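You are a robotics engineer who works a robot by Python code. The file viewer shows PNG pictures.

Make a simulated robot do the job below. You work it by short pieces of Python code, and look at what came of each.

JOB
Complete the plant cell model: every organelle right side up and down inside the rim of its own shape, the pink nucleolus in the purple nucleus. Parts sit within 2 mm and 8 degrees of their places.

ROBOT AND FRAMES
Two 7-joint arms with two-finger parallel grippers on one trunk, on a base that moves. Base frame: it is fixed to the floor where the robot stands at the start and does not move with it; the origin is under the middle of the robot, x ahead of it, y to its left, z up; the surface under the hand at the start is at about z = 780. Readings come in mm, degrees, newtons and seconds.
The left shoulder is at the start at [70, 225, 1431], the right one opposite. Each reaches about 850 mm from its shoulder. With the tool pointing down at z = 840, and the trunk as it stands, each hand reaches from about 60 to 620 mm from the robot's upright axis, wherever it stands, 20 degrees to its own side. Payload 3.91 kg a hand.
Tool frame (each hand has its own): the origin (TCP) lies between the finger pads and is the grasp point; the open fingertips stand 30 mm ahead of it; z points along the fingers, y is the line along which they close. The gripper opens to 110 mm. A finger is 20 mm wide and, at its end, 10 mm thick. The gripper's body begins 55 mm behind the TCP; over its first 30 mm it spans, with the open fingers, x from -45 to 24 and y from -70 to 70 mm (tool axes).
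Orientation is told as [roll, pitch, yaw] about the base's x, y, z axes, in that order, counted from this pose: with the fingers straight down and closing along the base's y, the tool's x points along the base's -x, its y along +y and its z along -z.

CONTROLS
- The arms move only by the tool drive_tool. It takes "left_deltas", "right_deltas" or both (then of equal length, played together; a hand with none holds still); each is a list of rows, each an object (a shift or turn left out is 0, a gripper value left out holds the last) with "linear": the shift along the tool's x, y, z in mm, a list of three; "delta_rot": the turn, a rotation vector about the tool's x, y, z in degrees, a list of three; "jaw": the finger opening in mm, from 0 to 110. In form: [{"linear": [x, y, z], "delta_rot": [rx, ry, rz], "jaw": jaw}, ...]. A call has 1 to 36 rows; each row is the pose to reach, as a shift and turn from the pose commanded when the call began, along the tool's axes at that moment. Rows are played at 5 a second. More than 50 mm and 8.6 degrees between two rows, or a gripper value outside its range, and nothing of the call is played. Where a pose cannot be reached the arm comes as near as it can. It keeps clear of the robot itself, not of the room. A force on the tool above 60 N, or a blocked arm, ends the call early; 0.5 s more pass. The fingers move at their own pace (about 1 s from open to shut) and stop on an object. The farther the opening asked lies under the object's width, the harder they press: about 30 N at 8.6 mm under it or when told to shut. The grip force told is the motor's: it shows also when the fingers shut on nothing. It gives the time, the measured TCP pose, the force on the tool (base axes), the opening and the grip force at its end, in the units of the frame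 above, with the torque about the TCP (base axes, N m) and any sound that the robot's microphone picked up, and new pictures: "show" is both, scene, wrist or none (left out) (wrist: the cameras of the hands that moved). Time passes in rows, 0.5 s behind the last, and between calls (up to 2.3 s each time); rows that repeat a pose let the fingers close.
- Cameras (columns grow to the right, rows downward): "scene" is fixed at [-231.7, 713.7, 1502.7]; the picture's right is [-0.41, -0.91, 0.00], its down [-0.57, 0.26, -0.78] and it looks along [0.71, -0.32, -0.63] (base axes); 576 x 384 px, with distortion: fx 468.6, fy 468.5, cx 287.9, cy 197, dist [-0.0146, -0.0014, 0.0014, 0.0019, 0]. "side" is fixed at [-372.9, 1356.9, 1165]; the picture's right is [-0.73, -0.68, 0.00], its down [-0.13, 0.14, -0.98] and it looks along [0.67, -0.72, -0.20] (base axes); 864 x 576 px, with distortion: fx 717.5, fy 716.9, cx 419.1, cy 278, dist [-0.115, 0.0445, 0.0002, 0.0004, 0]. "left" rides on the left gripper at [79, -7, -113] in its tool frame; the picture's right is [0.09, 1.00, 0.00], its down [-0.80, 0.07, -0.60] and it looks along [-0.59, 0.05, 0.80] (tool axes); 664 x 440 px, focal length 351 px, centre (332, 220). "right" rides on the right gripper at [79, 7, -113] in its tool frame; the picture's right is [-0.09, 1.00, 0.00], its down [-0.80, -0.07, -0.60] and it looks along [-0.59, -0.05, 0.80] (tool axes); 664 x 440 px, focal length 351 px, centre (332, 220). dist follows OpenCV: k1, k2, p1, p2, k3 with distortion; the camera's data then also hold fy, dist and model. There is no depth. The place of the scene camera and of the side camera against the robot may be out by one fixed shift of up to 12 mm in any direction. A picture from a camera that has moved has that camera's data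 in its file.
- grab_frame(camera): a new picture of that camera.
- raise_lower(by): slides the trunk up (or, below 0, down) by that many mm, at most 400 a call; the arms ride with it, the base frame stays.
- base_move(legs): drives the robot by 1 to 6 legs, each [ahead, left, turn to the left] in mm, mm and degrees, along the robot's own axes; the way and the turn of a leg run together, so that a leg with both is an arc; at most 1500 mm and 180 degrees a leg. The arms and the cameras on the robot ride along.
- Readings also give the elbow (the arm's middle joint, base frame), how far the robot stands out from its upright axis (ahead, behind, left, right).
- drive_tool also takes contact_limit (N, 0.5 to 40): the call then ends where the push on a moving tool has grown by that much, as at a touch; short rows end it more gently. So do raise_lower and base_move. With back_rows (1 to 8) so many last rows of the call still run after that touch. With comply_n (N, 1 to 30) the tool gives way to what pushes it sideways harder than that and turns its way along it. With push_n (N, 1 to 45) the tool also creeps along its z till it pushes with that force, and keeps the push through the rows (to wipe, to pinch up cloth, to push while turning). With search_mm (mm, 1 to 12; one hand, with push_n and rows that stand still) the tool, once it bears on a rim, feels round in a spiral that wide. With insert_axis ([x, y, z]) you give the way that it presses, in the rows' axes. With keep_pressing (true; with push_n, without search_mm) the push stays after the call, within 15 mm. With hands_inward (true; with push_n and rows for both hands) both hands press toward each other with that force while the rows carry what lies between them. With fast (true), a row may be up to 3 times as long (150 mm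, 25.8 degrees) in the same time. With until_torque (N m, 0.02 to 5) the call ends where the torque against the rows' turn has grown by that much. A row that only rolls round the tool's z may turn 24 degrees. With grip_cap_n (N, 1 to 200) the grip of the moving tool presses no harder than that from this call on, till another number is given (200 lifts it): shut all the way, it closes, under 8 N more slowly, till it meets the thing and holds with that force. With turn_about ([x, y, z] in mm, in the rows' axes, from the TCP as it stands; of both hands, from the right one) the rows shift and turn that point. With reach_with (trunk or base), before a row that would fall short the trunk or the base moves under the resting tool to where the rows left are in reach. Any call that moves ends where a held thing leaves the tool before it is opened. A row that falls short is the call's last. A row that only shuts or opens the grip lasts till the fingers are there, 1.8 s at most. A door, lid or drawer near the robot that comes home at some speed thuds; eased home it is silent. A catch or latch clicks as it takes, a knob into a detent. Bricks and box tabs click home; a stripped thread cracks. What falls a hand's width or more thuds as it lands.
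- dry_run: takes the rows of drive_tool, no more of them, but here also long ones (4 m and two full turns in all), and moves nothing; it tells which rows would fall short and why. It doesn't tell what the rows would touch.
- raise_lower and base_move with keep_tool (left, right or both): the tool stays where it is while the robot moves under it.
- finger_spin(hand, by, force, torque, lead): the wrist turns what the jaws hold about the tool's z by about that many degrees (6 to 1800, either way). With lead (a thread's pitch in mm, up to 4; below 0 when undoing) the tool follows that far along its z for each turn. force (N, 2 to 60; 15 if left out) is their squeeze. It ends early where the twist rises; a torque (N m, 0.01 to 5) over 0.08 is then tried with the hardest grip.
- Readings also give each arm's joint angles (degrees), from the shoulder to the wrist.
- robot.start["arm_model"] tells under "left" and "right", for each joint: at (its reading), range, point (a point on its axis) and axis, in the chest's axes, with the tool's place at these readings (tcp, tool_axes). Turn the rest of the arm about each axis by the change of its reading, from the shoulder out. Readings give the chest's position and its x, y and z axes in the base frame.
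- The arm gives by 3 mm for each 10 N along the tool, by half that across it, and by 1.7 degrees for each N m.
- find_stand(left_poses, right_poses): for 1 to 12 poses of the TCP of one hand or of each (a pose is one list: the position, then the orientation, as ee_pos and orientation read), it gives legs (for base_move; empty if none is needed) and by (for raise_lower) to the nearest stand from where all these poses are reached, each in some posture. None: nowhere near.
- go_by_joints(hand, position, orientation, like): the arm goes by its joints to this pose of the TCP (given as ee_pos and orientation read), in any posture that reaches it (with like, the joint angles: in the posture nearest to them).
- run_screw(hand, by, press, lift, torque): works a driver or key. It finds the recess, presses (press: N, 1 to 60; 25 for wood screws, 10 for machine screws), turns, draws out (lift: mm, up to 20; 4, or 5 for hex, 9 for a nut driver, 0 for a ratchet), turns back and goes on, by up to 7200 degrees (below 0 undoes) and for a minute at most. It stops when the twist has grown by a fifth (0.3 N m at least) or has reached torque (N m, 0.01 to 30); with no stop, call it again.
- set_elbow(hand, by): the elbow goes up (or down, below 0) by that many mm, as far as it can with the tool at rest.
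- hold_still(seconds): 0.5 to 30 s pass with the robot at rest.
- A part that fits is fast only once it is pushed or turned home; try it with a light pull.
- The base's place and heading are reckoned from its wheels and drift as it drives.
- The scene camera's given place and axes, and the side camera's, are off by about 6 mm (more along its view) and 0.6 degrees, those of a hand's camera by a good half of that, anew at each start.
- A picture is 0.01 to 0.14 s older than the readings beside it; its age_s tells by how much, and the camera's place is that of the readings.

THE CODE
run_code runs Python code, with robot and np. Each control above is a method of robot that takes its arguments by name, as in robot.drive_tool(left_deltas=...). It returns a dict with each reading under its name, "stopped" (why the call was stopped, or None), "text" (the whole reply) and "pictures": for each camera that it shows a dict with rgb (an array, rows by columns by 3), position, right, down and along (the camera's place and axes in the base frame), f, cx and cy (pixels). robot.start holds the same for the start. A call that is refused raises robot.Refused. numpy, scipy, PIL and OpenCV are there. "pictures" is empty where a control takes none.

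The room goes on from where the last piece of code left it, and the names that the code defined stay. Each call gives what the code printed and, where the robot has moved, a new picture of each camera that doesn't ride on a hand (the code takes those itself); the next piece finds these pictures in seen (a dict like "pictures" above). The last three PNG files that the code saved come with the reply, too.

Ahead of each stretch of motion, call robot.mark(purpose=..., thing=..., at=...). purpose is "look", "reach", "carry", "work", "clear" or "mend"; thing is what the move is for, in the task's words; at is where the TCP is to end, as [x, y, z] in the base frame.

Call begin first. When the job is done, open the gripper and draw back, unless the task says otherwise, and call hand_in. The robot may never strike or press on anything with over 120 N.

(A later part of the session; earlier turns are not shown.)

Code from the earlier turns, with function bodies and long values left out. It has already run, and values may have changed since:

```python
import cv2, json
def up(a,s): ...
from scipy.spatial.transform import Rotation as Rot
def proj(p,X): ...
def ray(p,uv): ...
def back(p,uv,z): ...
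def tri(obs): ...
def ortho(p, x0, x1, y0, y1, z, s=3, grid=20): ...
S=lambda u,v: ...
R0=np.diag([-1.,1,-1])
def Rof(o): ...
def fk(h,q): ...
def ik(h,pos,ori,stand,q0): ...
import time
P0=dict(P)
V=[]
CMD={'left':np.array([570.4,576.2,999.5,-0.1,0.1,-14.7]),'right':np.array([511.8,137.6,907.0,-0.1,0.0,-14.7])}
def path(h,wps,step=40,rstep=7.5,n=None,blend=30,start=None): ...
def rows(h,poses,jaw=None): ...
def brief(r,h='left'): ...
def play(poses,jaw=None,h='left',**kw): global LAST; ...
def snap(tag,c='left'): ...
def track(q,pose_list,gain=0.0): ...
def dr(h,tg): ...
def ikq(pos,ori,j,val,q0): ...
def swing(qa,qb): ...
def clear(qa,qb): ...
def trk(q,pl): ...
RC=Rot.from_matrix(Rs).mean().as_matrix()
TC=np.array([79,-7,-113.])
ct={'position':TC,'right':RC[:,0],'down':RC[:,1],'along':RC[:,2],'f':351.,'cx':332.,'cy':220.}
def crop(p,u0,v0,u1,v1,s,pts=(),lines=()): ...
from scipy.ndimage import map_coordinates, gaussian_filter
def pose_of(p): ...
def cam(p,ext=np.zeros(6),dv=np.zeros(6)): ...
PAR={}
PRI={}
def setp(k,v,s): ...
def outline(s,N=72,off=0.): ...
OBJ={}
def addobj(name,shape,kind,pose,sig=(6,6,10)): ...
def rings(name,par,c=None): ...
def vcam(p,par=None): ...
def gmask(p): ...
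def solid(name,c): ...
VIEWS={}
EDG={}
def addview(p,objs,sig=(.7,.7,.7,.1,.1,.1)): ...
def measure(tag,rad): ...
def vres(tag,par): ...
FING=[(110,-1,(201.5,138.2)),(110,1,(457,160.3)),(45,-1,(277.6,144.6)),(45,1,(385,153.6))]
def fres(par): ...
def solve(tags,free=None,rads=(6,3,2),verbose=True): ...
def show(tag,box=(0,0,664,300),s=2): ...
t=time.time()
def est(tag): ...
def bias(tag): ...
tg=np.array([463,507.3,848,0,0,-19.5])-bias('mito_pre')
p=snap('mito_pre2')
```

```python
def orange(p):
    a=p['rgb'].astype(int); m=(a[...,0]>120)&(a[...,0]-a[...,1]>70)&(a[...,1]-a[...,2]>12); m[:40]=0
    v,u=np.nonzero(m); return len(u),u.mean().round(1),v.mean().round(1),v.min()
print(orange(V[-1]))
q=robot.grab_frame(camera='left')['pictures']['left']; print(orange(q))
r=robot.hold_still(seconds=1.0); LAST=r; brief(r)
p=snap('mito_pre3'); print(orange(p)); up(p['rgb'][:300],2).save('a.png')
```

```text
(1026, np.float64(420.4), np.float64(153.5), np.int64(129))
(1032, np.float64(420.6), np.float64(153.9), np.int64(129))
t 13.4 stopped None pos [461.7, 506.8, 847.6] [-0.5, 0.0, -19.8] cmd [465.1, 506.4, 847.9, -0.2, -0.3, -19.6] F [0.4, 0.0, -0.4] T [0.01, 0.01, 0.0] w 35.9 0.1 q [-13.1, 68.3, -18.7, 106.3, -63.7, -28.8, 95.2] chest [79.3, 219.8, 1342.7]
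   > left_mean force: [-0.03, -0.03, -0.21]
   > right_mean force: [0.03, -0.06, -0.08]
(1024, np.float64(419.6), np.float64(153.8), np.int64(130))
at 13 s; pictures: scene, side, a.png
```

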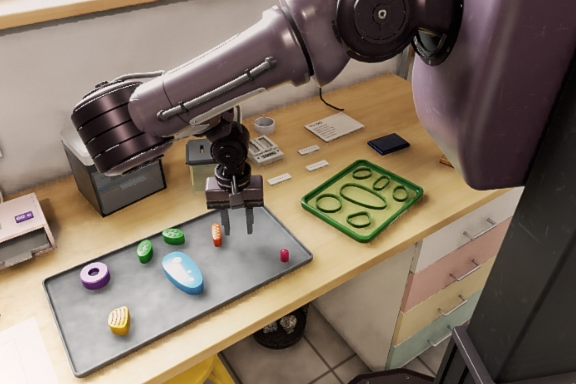

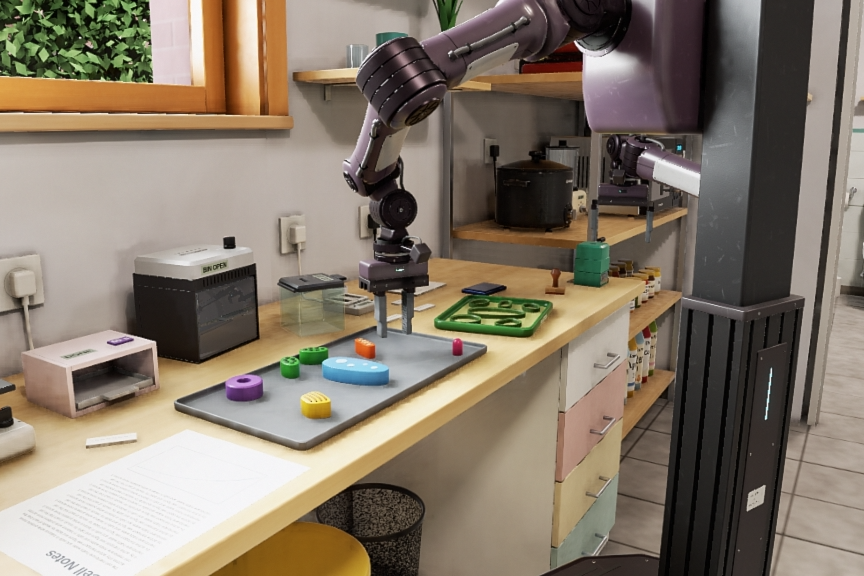

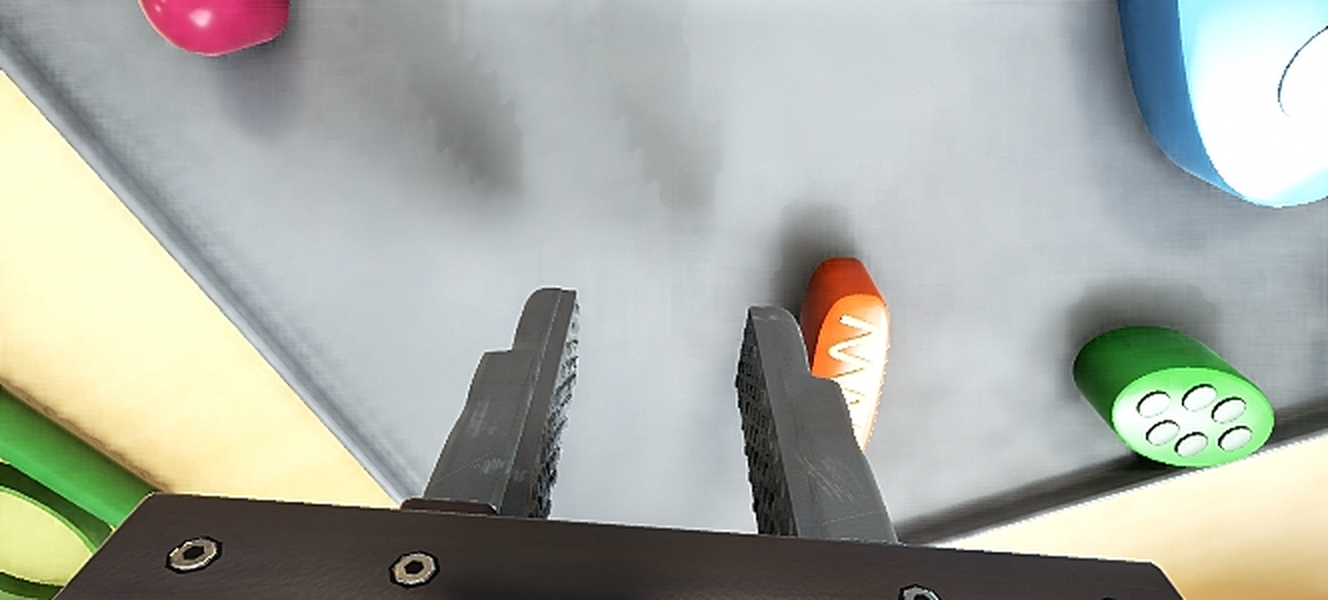

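```python
VIEWS['mito_pre'][1].remove('mito'); del VIEWS['mito_pre2']
addview(V[-1],['mito','chl1','vac']); c=vcam(V[-1])
e0=back(c,[(866/2,294/2)],807.4)[0]; print(e0)
addobj('mito','mito','tray',[e0[0]+26.7*np.cos(np.radians(-18)),e0[1]+26.7*np.sin(np.radians(-18)),-18])
solve(['mito_pre3'],free=['mito','v_mito_pre3'],rads=(3,2,2))
show('mito_pre3',(380,110,470,240),5).save('b.png')
m=PAR['mito']; b=bias('mito_pre3'); print(b.round(2))
tg=np.array([m[0]-b[0],m[1]-b[1],846,0,0,m[2]])
assert len(vres('mito_pre3',PAR))>140
robot.mark(purpose="reach",thing="orange mitochondrion",at=[m[0],m[1],827])
r=play(path('left',[tg],step=25))
p=snap('mito_pre4'); addview(p,['mito','chl1','vac','chl2'])
solve(['mito_pre4'],free=['mito','v_mito_pre4'],rads=(3,2),verbose=False)
solve(list(VIEWS),rads=(2,2),verbose=['ext','z','mito','v_mito_pre4','s_mito']); print(est('mito_pre4').round(2).tolist(),bias('mito_pre4').round(2))
show('mito_pre4').save('a.png')
```

```text
[467.71484195 554.65174322 807.4       ]
mito [493.39, 547.02, -14.52] +- [0.21, 0.35, 1.17]
v_mito_pre3 [0.31, 0.29, 0.06, 0.02, -0.03, 0.02] +- [0.27, 0.25, 0.37, 0.09, 0.09, 0.07]
{'mito_pre3': (173, 0.18)}
[-2.85  0.57  0.32 -0.21  0.27 -0.17]
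t 14.8 stopped None pos [493.4, 547.2, 845.9] [0.0, -0.2, -14.3] cmd [496.2, 546.5, 846.0, 0.0, 0.0, -14.5] F [0.0, -1.2, -0.3] T [0.01, -0.03, 0.0] w 35.9 0.0 q [-11.3, 68.8, -17.0, 98.5, -63.7, -24.8, 94.0] chest [79.5, 220.0, 1342.7]
   > left joints allow a turn about the tool's z of: [270.0, -90.0]
ext [-2.05, 0.65, 1.44, -0.03, -0.16, -0.25] +- [0.94, 0.44, 0.95, 0.13, 0.14, 0.12]
z [785.04, 22.24, 787.06, 8.7] +- [1.38, 0.15, 1.65, 0.17]
v_mito_pre4 [-0.29, -0.64, -0.0, -0.02, -0.02, -0.01] +- [0.41, 0.41, 0.44, 0.08, 0.09, 0.07]
s_mito [26.68, 9.16, 3.11, -0.0] +- [0.14, 0.09, 0.1, 0.0]
mito [493.75, 547.59, -13.75] +- [0.98, 0.48, 0.34]
{'mito_far': (640, 0.12), 'mito_pre': (107, 0.19), 'start': (1015, 0.13), 'mito_pre3': (172, 0.16), 'mito_pre4': (273, 0.17)}
[493.73, 546.93, 846.19, 0.05, -0.22, -14.3] [-2.51  0.48  0.19  0.05 -0.22  0.21]
at 15 s; pictures: scene, side, b.png, a.png
```

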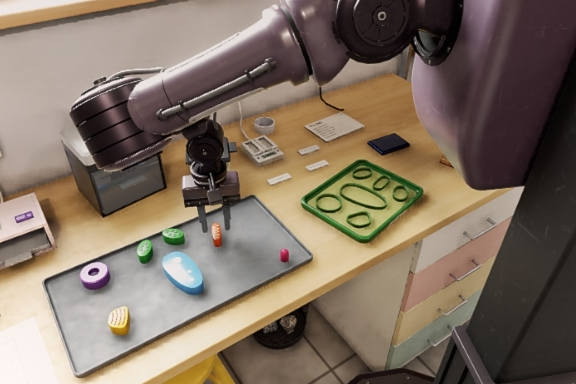

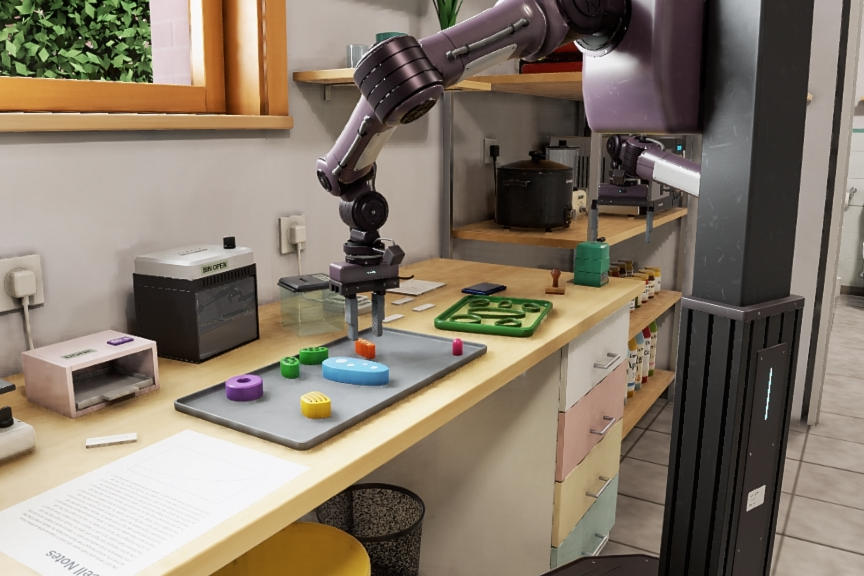

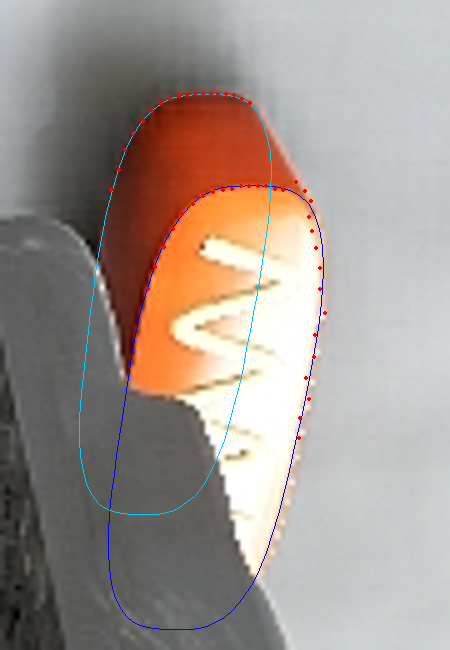

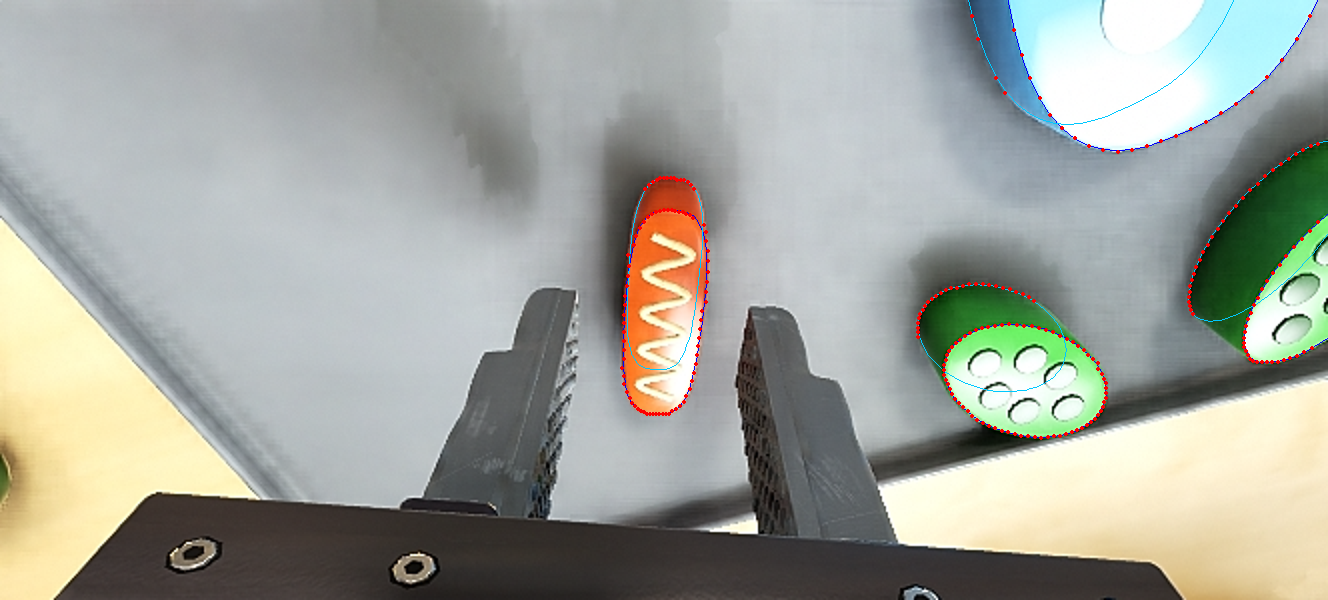

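```python
def grasp(name,tag,yaw,jaw,z=826.5,shift=(0,0),pre=None):
    m=PAR[name]; b=bias(tag); th=np.radians(yaw); s=np.array([[np.cos(th),-np.sin(th)],[np.sin(th),np.cos(th)]])@np.array(shift)
    tg=np.array([m[0]+s[0]-b[0],m[1]+s[1]-b[1],z-b[2],0,0,yaw-b[5]])
    ps=path('left',[tg],step=20); n=len(ps)
    return play(np.r_[ps,[tg]],jaw=[pre]*n+[jaw])
r=grasp('mito','mito_pre4',PAR['mito'][2],12)
p=snap('mito_grip')
addobj('Hmito','mito','held',[0,0,0,-19.3],(2,2,3,1.5)); addview(p,['Hmito','chl1','vac'])
solve(['mito_grip'],free=['Hmito','v_mito_grip'],rads=(3,2,2)); print(est('mito_grip').round(2).tolist())
show('mito_grip').save('a.png')
```

```text
t 17.4 stopped None pos [494.0, 547.8, 826.4] [-0.3, 0.0, -13.9] cmd [496.3, 547.1, 826.3, 0.0, 0.0, -14.0] F [-0.3, 0.8, 0.1] T [0.01, -0.01, 0.0] w 18.1 17.8 q [-9.8, 66.0, -18.9, 94.7, -62.2, -25.8, 90.9] chest [79.5, 220.0, 1342.7]
   > left joints allow a turn about the tool's z of: [270.0, -100.0]
Hmito [-0.09, -0.08, 0.29, -19.19] +- [0.2, 0.12, 0.37, 0.41]
v_mito_grip [0.47, 0.45, -0.33, 0.01, -0.01, -0.01] +- [0.19, 0.17, 0.31, 0.09, 0.09, 0.07]
{'mito_grip': (181, 0.27)}
[493.94, 548.48, 826.59, -0.28, 0.05, -13.89]
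at 17 s; pictures: scene, side, a.png
```

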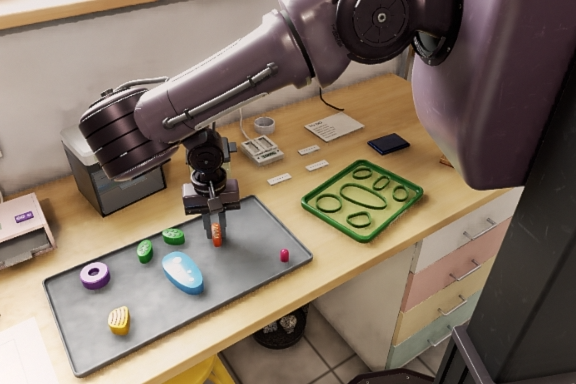

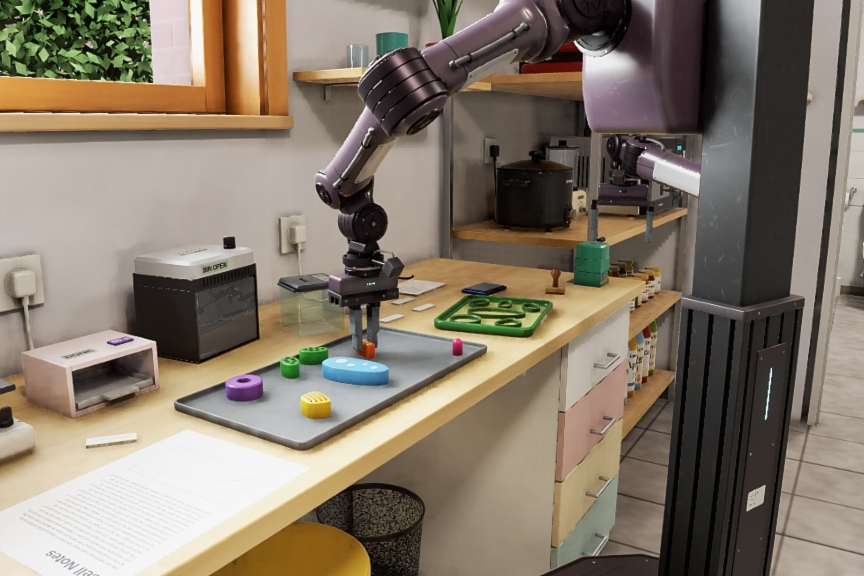

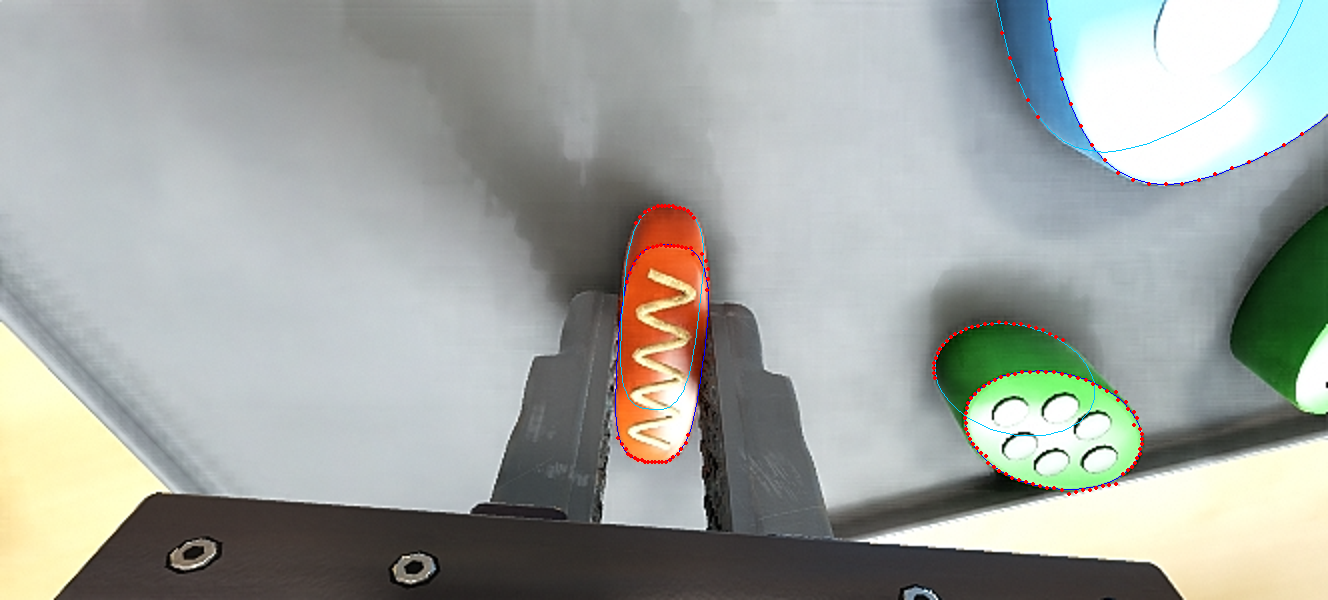

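```python
def carry(tg,zl=872,step=40):
    c=CMD['left'].copy(); a=c.copy(); a[2]=zl; tg=np.array(tg,float); b=tg.copy(); b[2]=zl
    return path('left',[a,b,tg] if zl-tg[2]>3 else [a,tg],step=step,blend=22)
ps=carry([514,114.5,858,0,0,-64.6]); t=dr('left',ps); print(len(ps),t); assert t.startswith('every')
robot.mark(purpose="carry",thing="orange mitochondrion",at=[512,115,828.5])
r=play(ps)
p=snap('mito_over'); addview(p,['Hmito','Rmito','RchlA','RchlB','Rvac'])
solve(['mito_over'],free=['Rmito','RchlA','RchlB','Rvac'],rads=(6,3,2))
show('mito_over').save('a.png')
```

```text
15 every row is in reach
t 21.5 stopped None pos [511.8, 114.6, 857.4] [0.2, 0.2, -64.8] cmd [514.0, 114.5, 858.0, 0.0, 0.0, -64.6] F [-0.7, -0.6, -0.4] T [0.0, 0.05, -0.02] w 18.1 17.9 q [63.6, 10.6, -94.5, 71.1, -72.3, -21.6, 98.1] chest [79.6, 216.9, 1341.3]
   > left joints allow a turn about the tool's z of: [300.0, -80.0]
Rmito [513.3, 114.39, -63.48] +- [0.32, 0.2, 1.44]
RchlA [458.71, 94.74, -44.64] +- [0.17, 0.11, 0.71]
RchlB [567.25, 136.17, -83.58] +- [0.09, 0.18, 0.68]
Rvac [482.57, 183.71, 25.68] +- [0.36, 0.26, 0.51]
{'mito_over': (262, 0.34)}
at 22 s; pictures: scene, side, a.png
```

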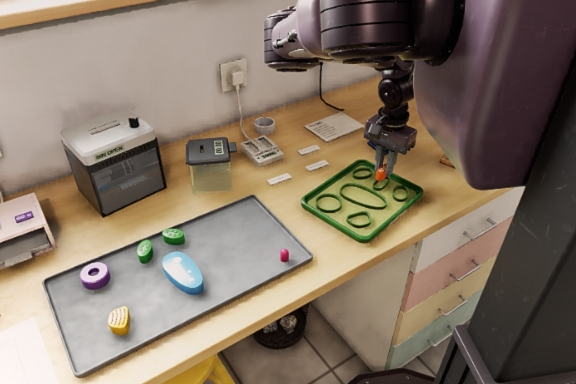

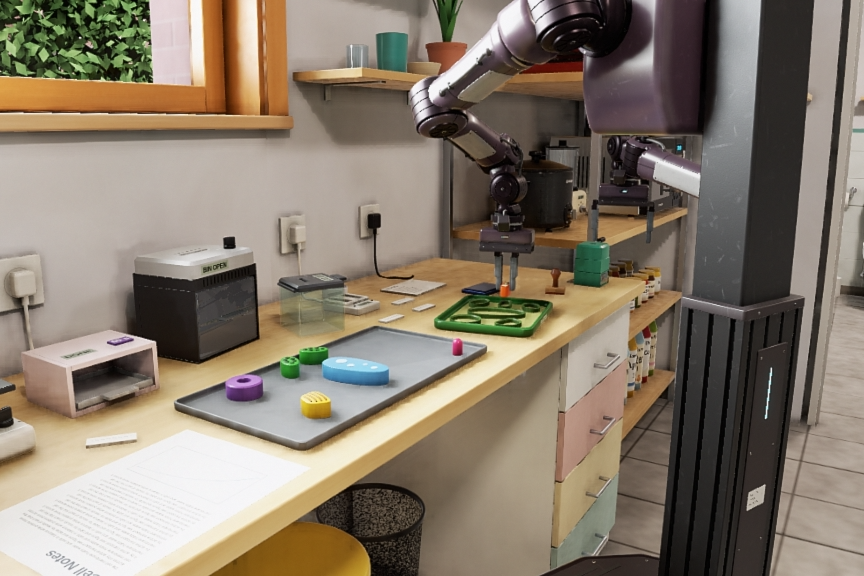

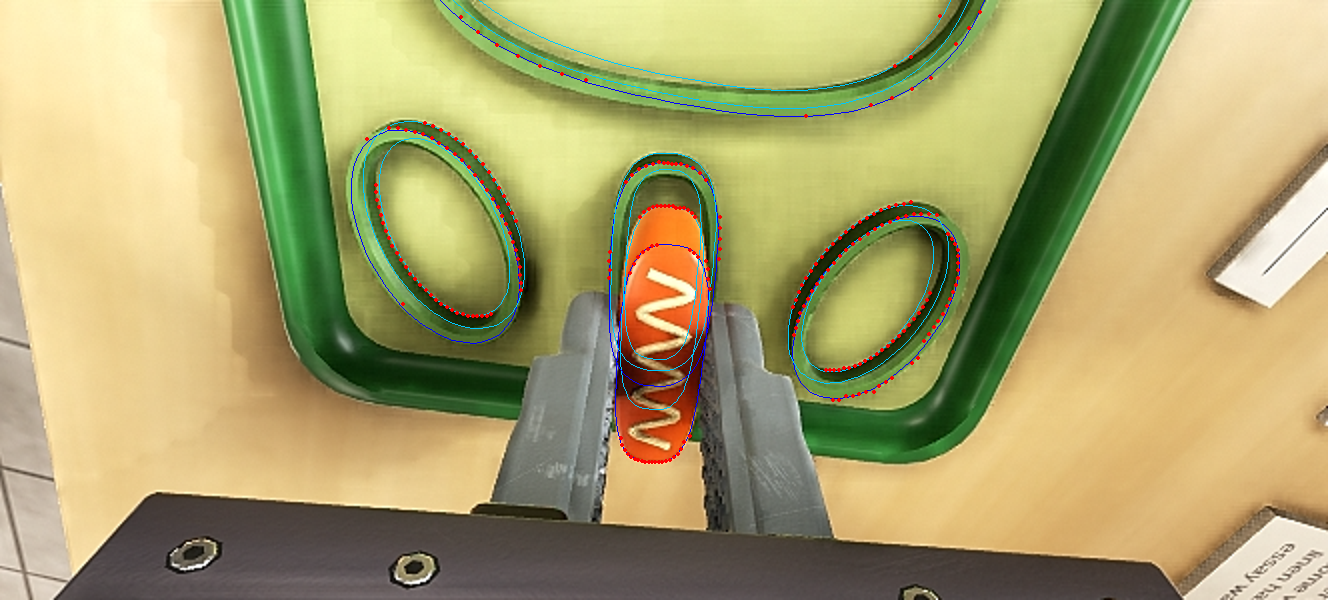

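```python
_gm=gmask
def gmask(p):
    if p.get('cam')=='right':
        m=_gm({'w':110})[:,::-1].copy(); return cv2.dilate(m,np.ones((25,25),np.uint8))
    return _gm(p)
P0['right']['tag']='Rstart'; P0['right']['cam']='right'; V[1]['tag']='Rbase'; V[3]['tag']='Rlow'
RIMS=['Rmito','RchlA','RchlB','Rvac','Rnuc','Rgol']
for p,o,d in [(P0['right'],RIMS,[-1,3,0]),(V[1],RIMS[:5],[-4,-1,0]),(V[3],RIMS[:5],[-4,-1,0])]:
    addview(p,o,(6,6,5,.5,.5,.6)); PAR['v_'+p['tag']][:3]=d
    solve([p['tag']],free=['v_'+p['tag']],rads=(6,4,3,2))
solve(list(VIEWS),rads=(3,2,2))
show('mito_over',(160,0,500,240),4).save('a.png'); show('Rlow',(180,0,630,230),3).save('b.png'); show('Rstart',(360,0,660,220),4).save('c.png')
```

```text
v_Rstart [-1.96, 1.61, 4.23, -0.39, 0.39, -0.12] +- [0.79, 0.53, 0.82, 0.15, 0.18, 0.08]
{'Rstart': (419, 0.27)}
v_Rbase [-4.94, 0.91, 2.09, -0.36, -0.06, -0.19] +- [1.26, 1.22, 0.63, 0.32, 0.34, 0.14]
{'Rbase': (244, 0.53)}
v_Rlow [-7.34, -1.03, 2.27, -0.28, -0.46, -0.29] +- [0.46, 0.37, 0.25, 0.15, 0.21, 0.09]
{'Rlow': (310, 0.3)}
ext [-2.63, 1.1, 1.48, 0.13, -0.07, -0.23] +- [0.75, 0.3, 0.82, 0.09, 0.1, 0.09]
z [785.01, 22.34, 786.44, 8.61] +- [1.06, 0.13, 1.07, 0.13]
rim [2.1, 3.74] +- [0.11, 0.08]
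fing [9.91, 1.06, 30.0] +- [0.7, 0.2, 0.64]
v_mito_far [0.16, -0.12, -0.31, 0.02, -0.03, 0.01] +- [0.41, 0.39, 0.38, 0.07, 0.08, 0.06]
v_mito_pre [-0.26, 0.39, 0.32, 0.03, -0.0, 0.01] +- [0.45, 0.44, 0.5, 0.09, 0.09, 0.08]
v_start [1.68, 4.93, -0.8, -0.03, -0.07, 0.29] +- [0.74, 0.63, 0.53, 0.08, 0.11, 0.07]
v_mito_pre3 [0.48, 0.51, 0.22, 0.01, -0.03, 0.02] +- [0.36, 0.35, 0.42, 0.09, 0.09, 0.07]
v_mito_pre4 [-0.45, -0.79, 0.08, -0.04, -0.03, 0.01] +- [0.36, 0.35, 0.39, 0.08, 0.09, 0.07]
v_mito_grip [0.24, 0.21, -0.17, 0.01, -0.01, 0.0] +- [0.38, 0.37, 0.43, 0.09, 0.09, 0.08]
v_mito_over [-0.02, -0.3, -0.04, 0.02, 0.08, 0.01] +- [0.58, 0.61, 0.56, 0.1, 0.09, 0.08]
v_Rstart [-1.86, 2.89, 3.75, -0.15, 0.45, -0.25] +- [1.14, 1.11, 1.16, 0.2, 0.23, 0.12]
v_Rbase [-2.1, -0.23, 5.34, 0.05, 0.9, -0.24] +- [1.31, 1.35, 0.87, 0.31, 0.32, 0.14]
v_Rlow [-4.7, -1.61, 3.93, 0.18, 0.93, -0.2] +- [0.76, 0.79, 0.68, 0.2, 0.24, 0.12]
mito0 [435.95, 474.25, -20.4] +- [0.7, 0.43, 0.4]
s_mito [26.65, 9.13, 3.08, -0.0] +- [0.11, 0.08, 0.07, 0.0]
chl1 [525.14, 634.87, 53.02] +- [0.92, 0.56, 0.3]
s_chl [23.67, 14.2, 1.96, 0.0] +- [0.1, 0.07, 0.02, 0.0]
chl2 [505.58, 699.69, -22.51] +- [0.95, 0.71, 0.54]
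vac [415.37, 640.36, 17.59] +- [0.81, 0.56, 0.26]
s_vac [55.62, 26.49, 2.5, 0.17] +- [0.16, 0.12, 0.03, 0.01]
Rgol [414.41, 235.53, -2.26] +- [0.66, 0.65, 0.65]
s_gol [16.54, 21.42, 3.58, 0.26] +- [0.15, 0.14, 0.16, 0.01]
Rnuc [495.95, 271.97, -0.0] +- [0.71, 0.62, 0.01]
s_nuc [26.56, 26.95, 2.0, 0.0] +- [0.14, 0.12, 0.0, 0.0]
Rvac [484.56, 183.76, 29.93] +- [0.71, 0.75, 0.23]
RchlB [566.57, 137.26, -87.12] +- [0.82, 0.88, 0.43]
gol [349.93, 776.03, -103.01] +- [0.96, 0.9, 0.97]
nuc [478.86, 802.01, -0.0] +- [1.06, 0.99, 0.01]
Rmito [513.0, 114.49, -62.17] +- [0.76, 0.89, 0.35]
mito [493.89, 547.33, -13.67] +- [0.81, 0.42, 0.33]
Hmito [0.15, 0.01, 0.27, -19.11] +- [0.76, 0.13, 0.28, 0.88]
RchlA [458.57, 95.04, -44.45] +- [0.73, 0.91, 0.47]
{'mito_pre4': (273, 0.18), 'mito_grip': (180, 0.26), 'mito_over': (275, 0.27), 'Rstart': (498, 0.21), 'Rbase': (276, 0.27), 'Rlow': (344, 0.26)}
at 22 s; pictures: a.png, b.png, c.png
```

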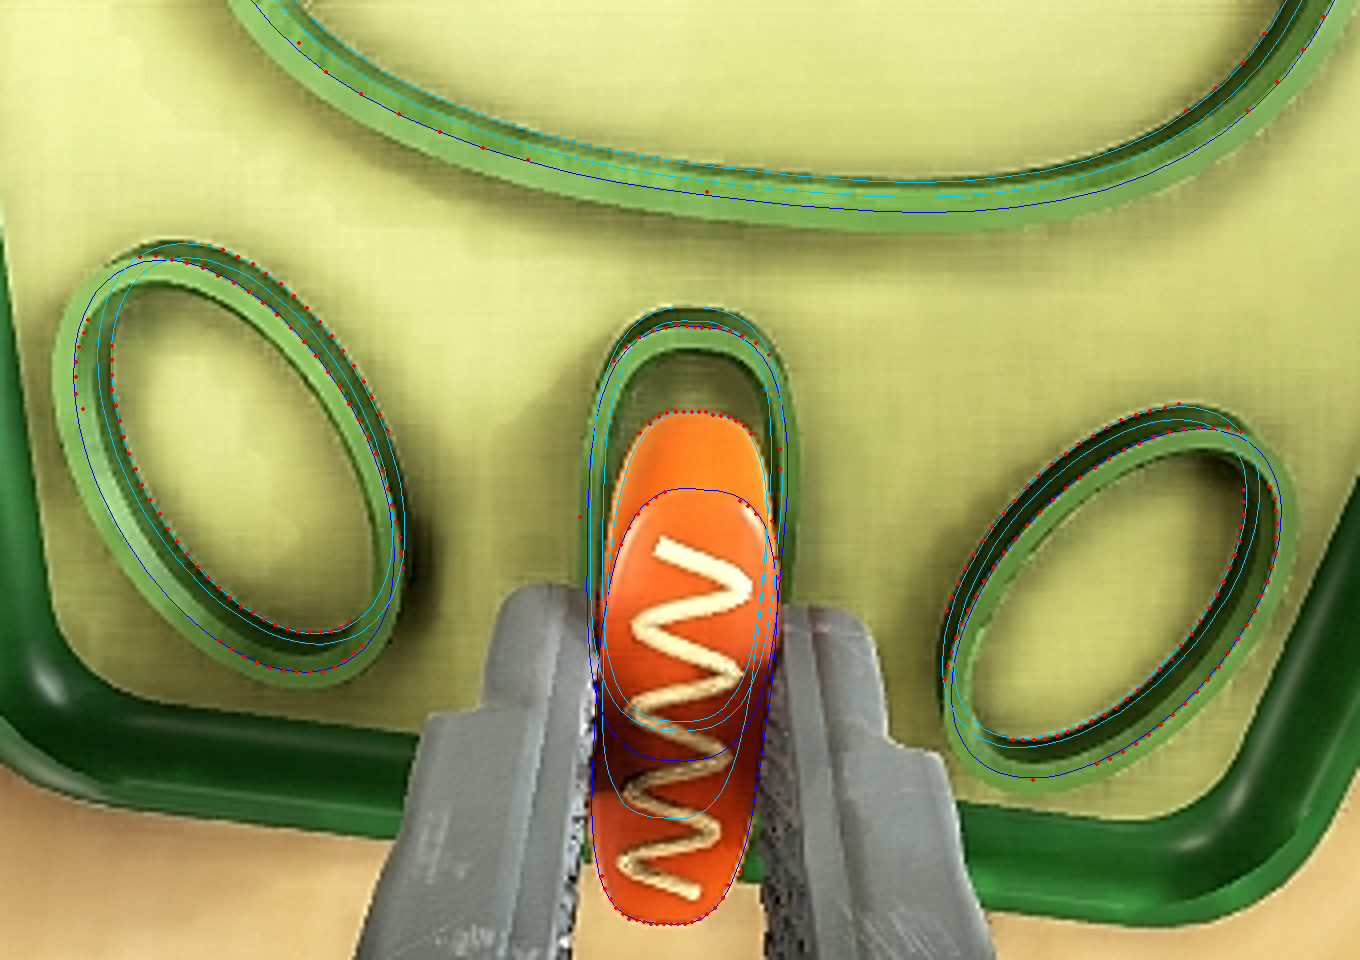

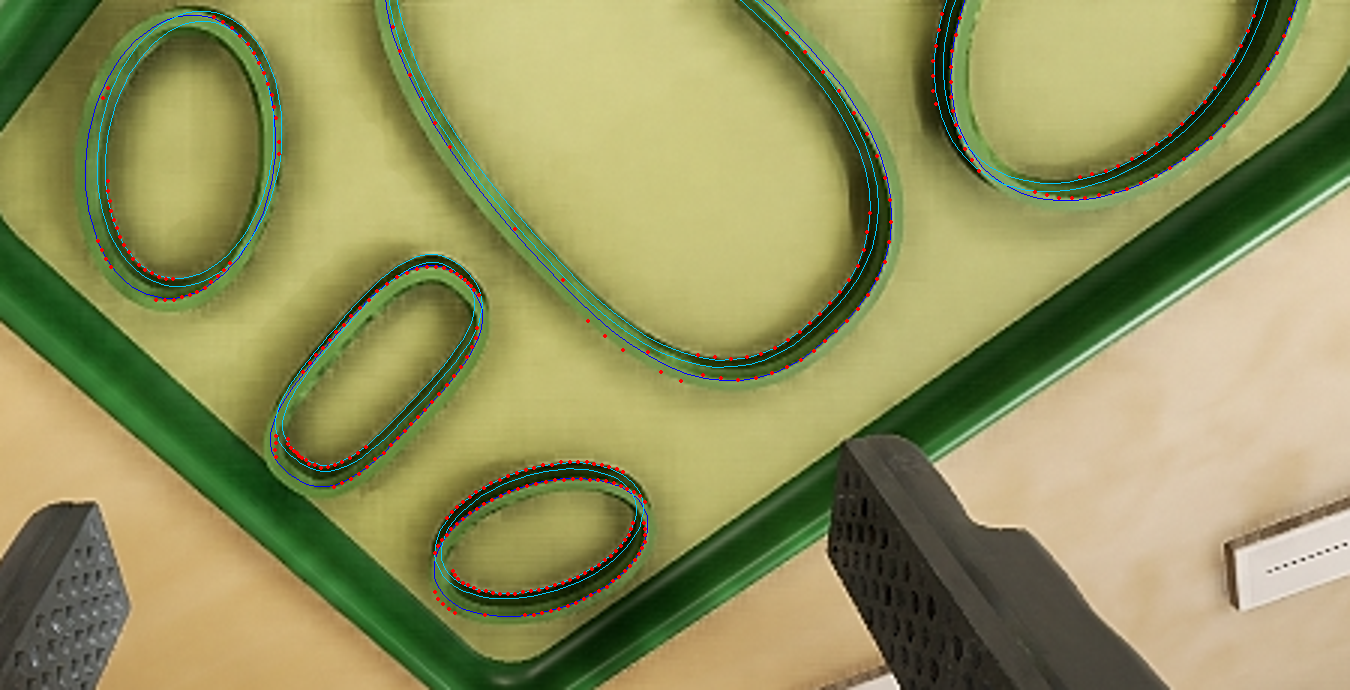

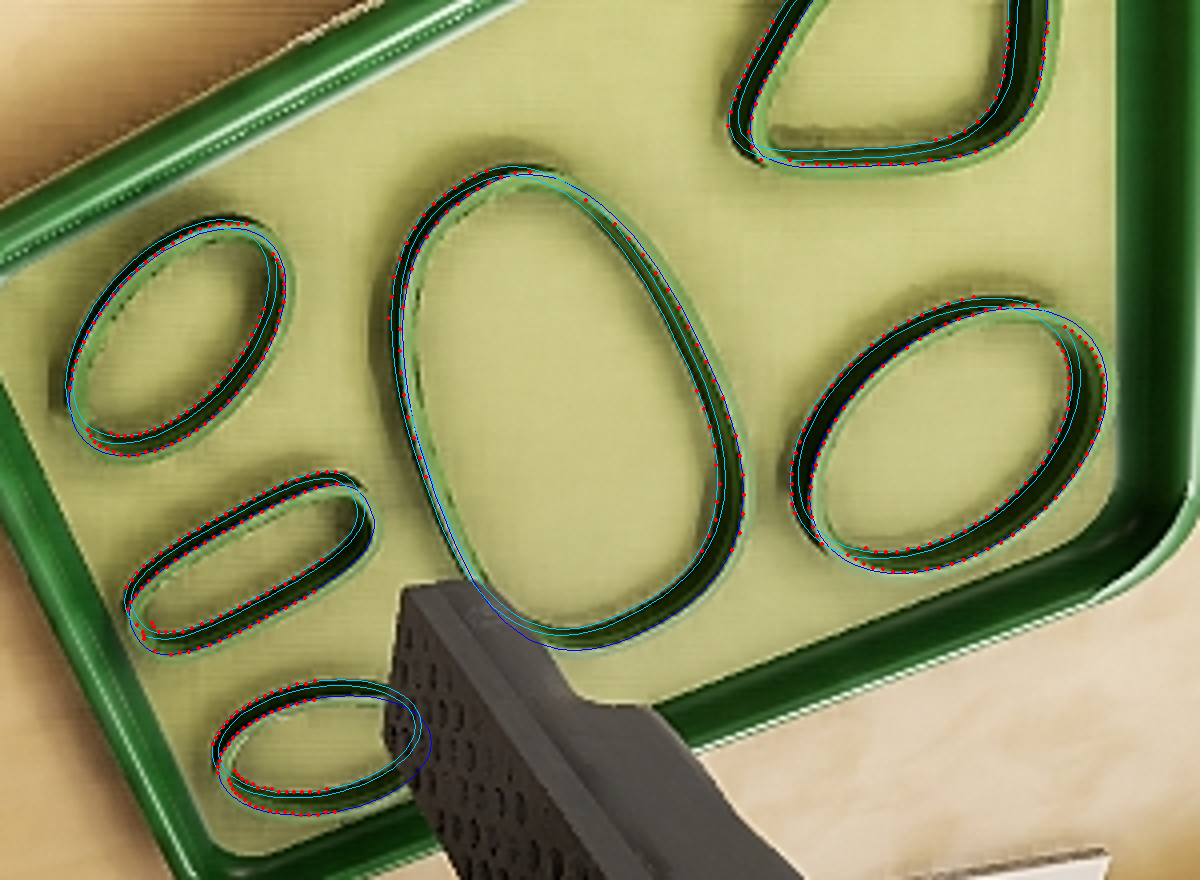

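```python
setp('rim',[1.1,4.9,2.6],[1,1,1])
def rings(name,par,c=None):
    shape,kind=OBJ[name]; ps=par[name]; z=par['z']; th=np.radians(ps[2]); R=np.array([[np.cos(th),-np.sin(th)],[np.sin(th),np.cos(th)]]); rm=par['rim']
    spec={'tray':[(0,z[0]+z[1],0),(0,z[0],1)],'set':[(0,z[2]+z[1],0)],'rim':[(rm[1],z[2]+z[3],0),(rm[1],z[2],1),(rm[0],z[2],-1),(rm[2],z[2]+z[3],-1)]}.get(kind)
    if kind=='held': spec=[(0,ps[3],0),(0,ps[3]-z[1],1)]
    out=[]
    for off,zz,side in spec:
        P_,nn=outline(par['s_'+shape],N=120 if shape=='vac' else 72,off=off); X=np.c_[P_@R.T+ps[:2],np.full(len(P_),zz)]; nn=np.c_[nn@R.T,np.zeros(len(P_))]
        if kind=='held':
            M=c['R']@R0; X=X@M.T+c['t']; nn=nn@M.T
        out.append((X,nn,side))
    return out
def measure(tag,rad):
    p,objs=VIEWS[tag]; c=vcam(p); im=gaussian_filter(p['rgb'].astype(float),(.6,.6,0)); gm=gmask(p); E=[]
    sol={o:solid(o,c) for o in objs if OBJ[o][1]!='rim'}
    ss=np.arange(-rad-1,rad+1.01,.25)
    for o in objs:
        m=gm.copy(); isr=OBJ[o][1]=='rim'
        for o2 in sol:
            if o2!=o and (OBJ[o2][1]=='held' or isr): m|=sol[o2]
        if 'extra' in p: m|=p['extra']
        for k,(X,nn,side) in enumerate(rings(o,PAR,c)):
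            v=c['position']-X; ok=(-v@c['along'])>30
            uv=proj(c,X); tg=np.roll(uv,-1,0)-np.roll(uv,1,0); n2=np.stack([tg[:,1],-tg[:,0]],1); n2/=np.linalg.norm(n2,axis=1)[:,None]
            face=(v*nn).sum(1)/v[:,2]; sc=((proj(c,X+nn)-uv)*n2).sum(1)
            if side: ok&=side*face>((.28 if k<3 else .15) if isr else .13)
            ok&=(uv[:,0]>rad+2)&(uv[:,0]<661-rad)&(uv[:,1]>rad+2)&(uv[:,1]<430)
            idx=[];tp=[]
            for i in np.where(ok)[0]:
                q=uv[i]+ss[:,None]*n2[i]; qi=np.clip(q.round().astype(int),0,[663,439])
                if m[qi[4:-4,1],qi[4:-4,0]].any(): continue
                pr=np.stack([map_coordinates(im[...,ch],[q[:,1],q[:,0]],order=1) for ch in range(3)],1)
                dg=pr[4:]-pr[:-4]; g=np.linalg.norm(dg,axis=1)
                if isr:
                    want=1
                    if k==0 and face[i]>0.15: want=-1
                    elif k==0 and (face[i]>-0.0 or abs(sc[i])<1.5): continue
                    if k==3 and abs(sc[i])<1.0: continue
                    if k==2: want=-1
                    g=g*(np.sign(dg.sum(1))*np.sign(sc[i])==want)
                j=g.argmax()
                if g[j]<12 or j==0 or j==len(g)-1: continue
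                lo,hi=max(j-3,0),min(j+4,len(g)); w=np.maximum(g[lo:hi]-.6*g[j],0); s0=(w*ss[2:-2][lo:hi]).sum()/w.sum()
                idx.append(i); tp.append(uv[i]+s0*n2[i])
            if len(idx)>2: E.append((o,k,np.array(idx),np.array(tp),n2[idx]))
    EDG[tag]=E
for o in RIMS: PAR[o][:2]+=[.4,-.9]
for t in ['Rstart','Rbase','Rlow']: PAR['v_'+t][:2]+=[-.5,-1.3]
solve(list(VIEWS),rads=(2,2,2,1.5))
show('mito_over',(160,0,500,240),4).save('a.png'); show('Rlow',(180,0,630,230),3).save('b.png'); print(est('mito_over').round(2).tolist())
```

```text
ext [-2.13, 1.02, 1.64, 0.1, -0.19, -0.24] +- [0.74, 0.28, 0.81, 0.08, 0.1, 0.09]
z [785.18, 22.33, 788.08, 8.61] +- [1.05, 0.13, 1.05, 0.12]
rim [0.9, 5.02, 2.44] +- [0.1, 0.08, 0.09]
fing [10.1, 1.07, 30.04] +- [0.7, 0.2, 0.64]
v_mito_far [-0.05, -0.12, 0.07, -0.03, 0.02, 0.0] +- [0.4, 0.38, 0.37, 0.07, 0.08, 0.06]
v_mito_pre [-0.28, 0.32, 0.33, 0.04, -0.0, 0.02] +- [0.45, 0.43, 0.49, 0.09, 0.09, 0.08]
v_start [1.13, 4.99, -0.56, -0.09, -0.04, 0.27] +- [0.72, 0.6, 0.52, 0.08, 0.11, 0.06]
v_mito_pre3 [0.58, 0.48, 0.17, 0.03, -0.02, 0.02] +- [0.36, 0.35, 0.42, 0.09, 0.09, 0.07]
v_mito_pre4 [-0.38, -0.81, 0.13, -0.03, -0.01, 0.0] +- [0.35, 0.35, 0.39, 0.08, 0.09, 0.07]
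v_mito_grip [0.32, 0.17, -0.1, 0.02, -0.01, -0.0] +- [0.37, 0.37, 0.43, 0.09, 0.09, 0.08]
v_mito_over [0.03, -0.1, -0.56, -0.01, 0.03, 0.03] +- [0.58, 0.61, 0.55, 0.09, 0.09, 0.08]
v_Rstart [-2.26, 1.36, 2.84, 0.06, 0.32, -0.16] +- [1.08, 1.07, 1.14, 0.19, 0.22, 0.1]
v_Rbase [-4.92, -0.36, 2.85, 0.1, 0.15, -0.34] +- [1.28, 1.45, 0.88, 0.34, 0.32, 0.15]
v_Rlow [-6.43, -1.67, 2.68, 0.19, 0.13, -0.37] +- [0.71, 0.76, 0.64, 0.18, 0.21, 0.11]
mito0 [435.7, 474.11, -20.42] +- [0.7, 0.42, 0.4]
s_mito [26.64, 9.14, 3.07, -0.0] +- [0.1, 0.08, 0.07, 0.0]
chl1 [524.98, 634.86, 52.99] +- [0.92, 0.55, 0.3]
s_chl [23.63, 14.13, 1.99, 0.0] +- [0.1, 0.07, 0.02, 0.0]
chl2 [505.39, 699.64, -22.43] +- [0.95, 0.69, 0.55]
vac [415.1, 640.36, 17.5] +- [0.8, 0.55, 0.21]
s_vac [55.62, 26.64, 2.5, 0.16] +- [0.15, 0.1, 0.02, 0.01]
Rgol [414.91, 235.02, -2.78] +- [0.65, 0.64, 0.7]
s_gol [16.68, 21.63, 3.37, 0.24] +- [0.15, 0.13, 0.13, 0.01]
Rnuc [496.18, 271.69, -0.0] +- [0.7, 0.62, 0.01]
s_nuc [26.64, 26.61, 2.0, 0.0] +- [0.13, 0.11, 0.0, 0.0]
Rvac [484.88, 183.7, 30.37] +- [0.7, 0.74, 0.18]
RchlB [566.85, 137.37, -87.47] +- [0.81, 0.87, 0.37]
gol [349.67, 775.73, -103.12] +- [0.95, 0.88, 1.02]
nuc [478.63, 801.97, 0.0] +- [1.07, 0.96, 0.01]
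Rmito [513.5, 114.31, -62.5] +- [0.75, 0.88, 0.32]
mito [493.72, 547.37, -13.65] +- [0.81, 0.42, 0.34]
Hmito [-0.1, -0.01, 0.3, -19.03] +- [0.76, 0.13, 0.29, 0.88]
RchlA [458.72, 94.99, -42.55] +- [0.72, 0.9, 0.41]
{'mito_pre4': (293, 0.16), 'mito_grip': (193, 0.23), 'mito_over': (339, 0.11), 'Rstart': (462, 0.09), 'Rbase': (232, 0.1), 'Rlow': (402, 0.09)}
[512.52, 114.74, 857.35, 0.18, 0.26, -64.75]
at 22 s; pictures: a.png, b.png
```

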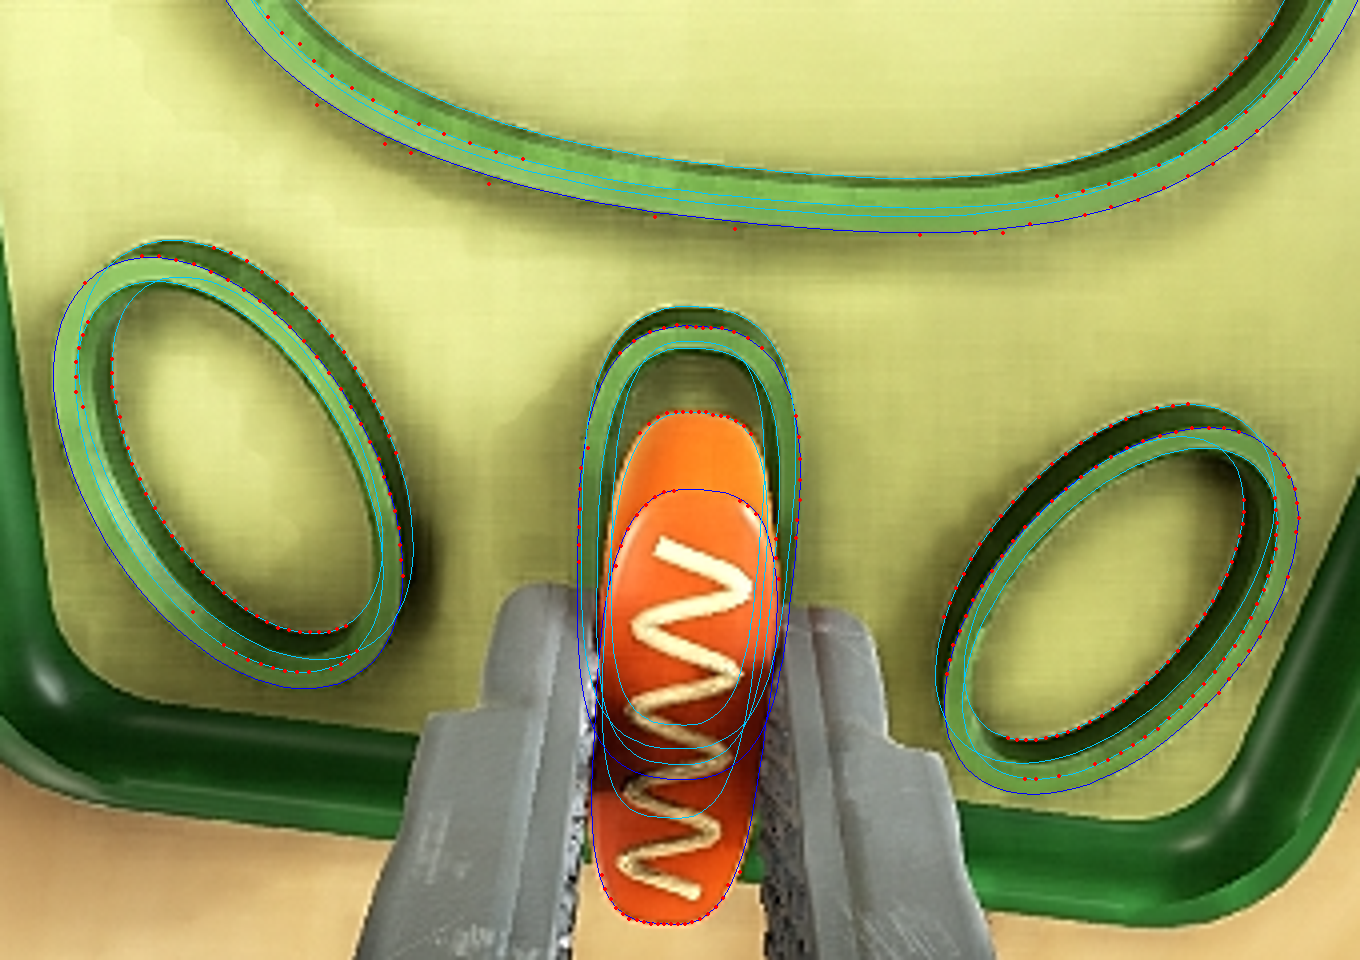

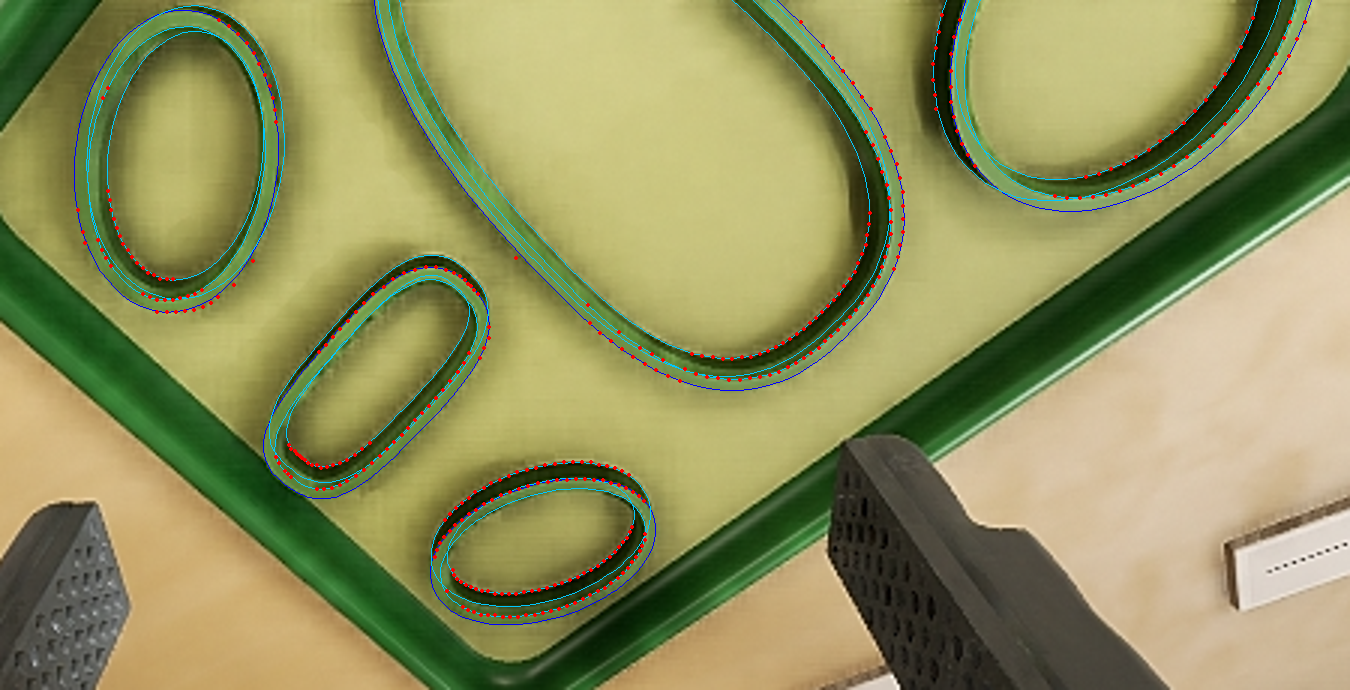

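```python
def place_target(H,Rm,tag,flip=0):
    h=PAR[H]; m=PAR[Rm]; z=PAR['z']; b=bias(tag); yaw=m[2]+flip-h[2]; th=np.radians(yaw)
    s=np.array([[np.cos(th),-np.sin(th)],[np.sin(th),np.cos(th)]])@h[:2]
    c=vcam(VIEWS[tag][0]); lean=c['R'][:2,2]*(z[1]-h[3])
    return np.array([m[0]-s[0]-b[0]-lean[0],m[1]-s[1]-b[1]-lean[1],z[2]+z[1]-h[3]-b[2],0,0,yaw-b[5]])
tg=place_target('Hmito','Rmito','mito_over'); print(tg.round(2).tolist())
r=play(path('left',[tg+[0,0,12,0,0,0]],step=15))
p=snap('mito_low'); addview(p,['Hmito','Rmito','RchlA','RchlB','Rvac'])
solve(['mito_low'],free=['v_mito_low'],rads=(2.5,2),verbose=False)
solve(list(VIEWS),rads=(2,1.5),verbose=['ext','z','Hmito','Rmito','v_mito_low'])
tg=place_target('Hmito','Rmito','mito_low'); print((tg-CMD['left']).round(2).tolist())
show('mito_low',(140,0,520,250),3).save('a.png')
```

```text
[515.0, 113.76, 830.09, 0.0, 0.0, -62.65]
t 22.7 stopped None pos [512.4, 113.7, 841.0] [0.0, 0.1, -62.7] cmd [515.0, 113.8, 842.1, 0.0, 0.0, -62.6] F [-0.1, -0.4, 0.0] T [0.0, -0.03, 0.02] w 18.1 17.4 q [62.1, 9.9, -94.9, 68.4, -70.2, -22.0, 97.9] chest [79.5, 216.8, 1341.3]
   > left joints allow a turn about the tool's z of: [300.0, -220.0]
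ext [-2.12, 1.08, 1.65, 0.12, -0.19, -0.23] +- [0.72, 0.26, 0.81, 0.08, 0.1, 0.09]
z [785.01, 22.34, 788.05, 8.61] +- [1.04, 0.13, 0.98, 0.11]
v_mito_low [0.05, 0.19, -0.08, 0.0, 0.02, -0.0] +- [0.45, 0.47, 0.44, 0.09, 0.09, 0.07]
Rmito [513.43, 114.18, -62.52] +- [0.62, 0.79, 0.3]
Hmito [-0.18, 0.01, 0.21, -18.93] +- [0.75, 0.12, 0.25, 0.87]
{'mito_grip': (193, 0.24), 'mito_over': (337, 0.11), 'Rstart': (461, 0.09), 'Rbase': (230, 0.09), 'Rlow': (400, 0.09), 'mito_low': (310, 0.11)}
[0.53, 0.08, -12.49, 0.0, 0.0, -0.03]
at 23 s; pictures: scene, side, a.png
```

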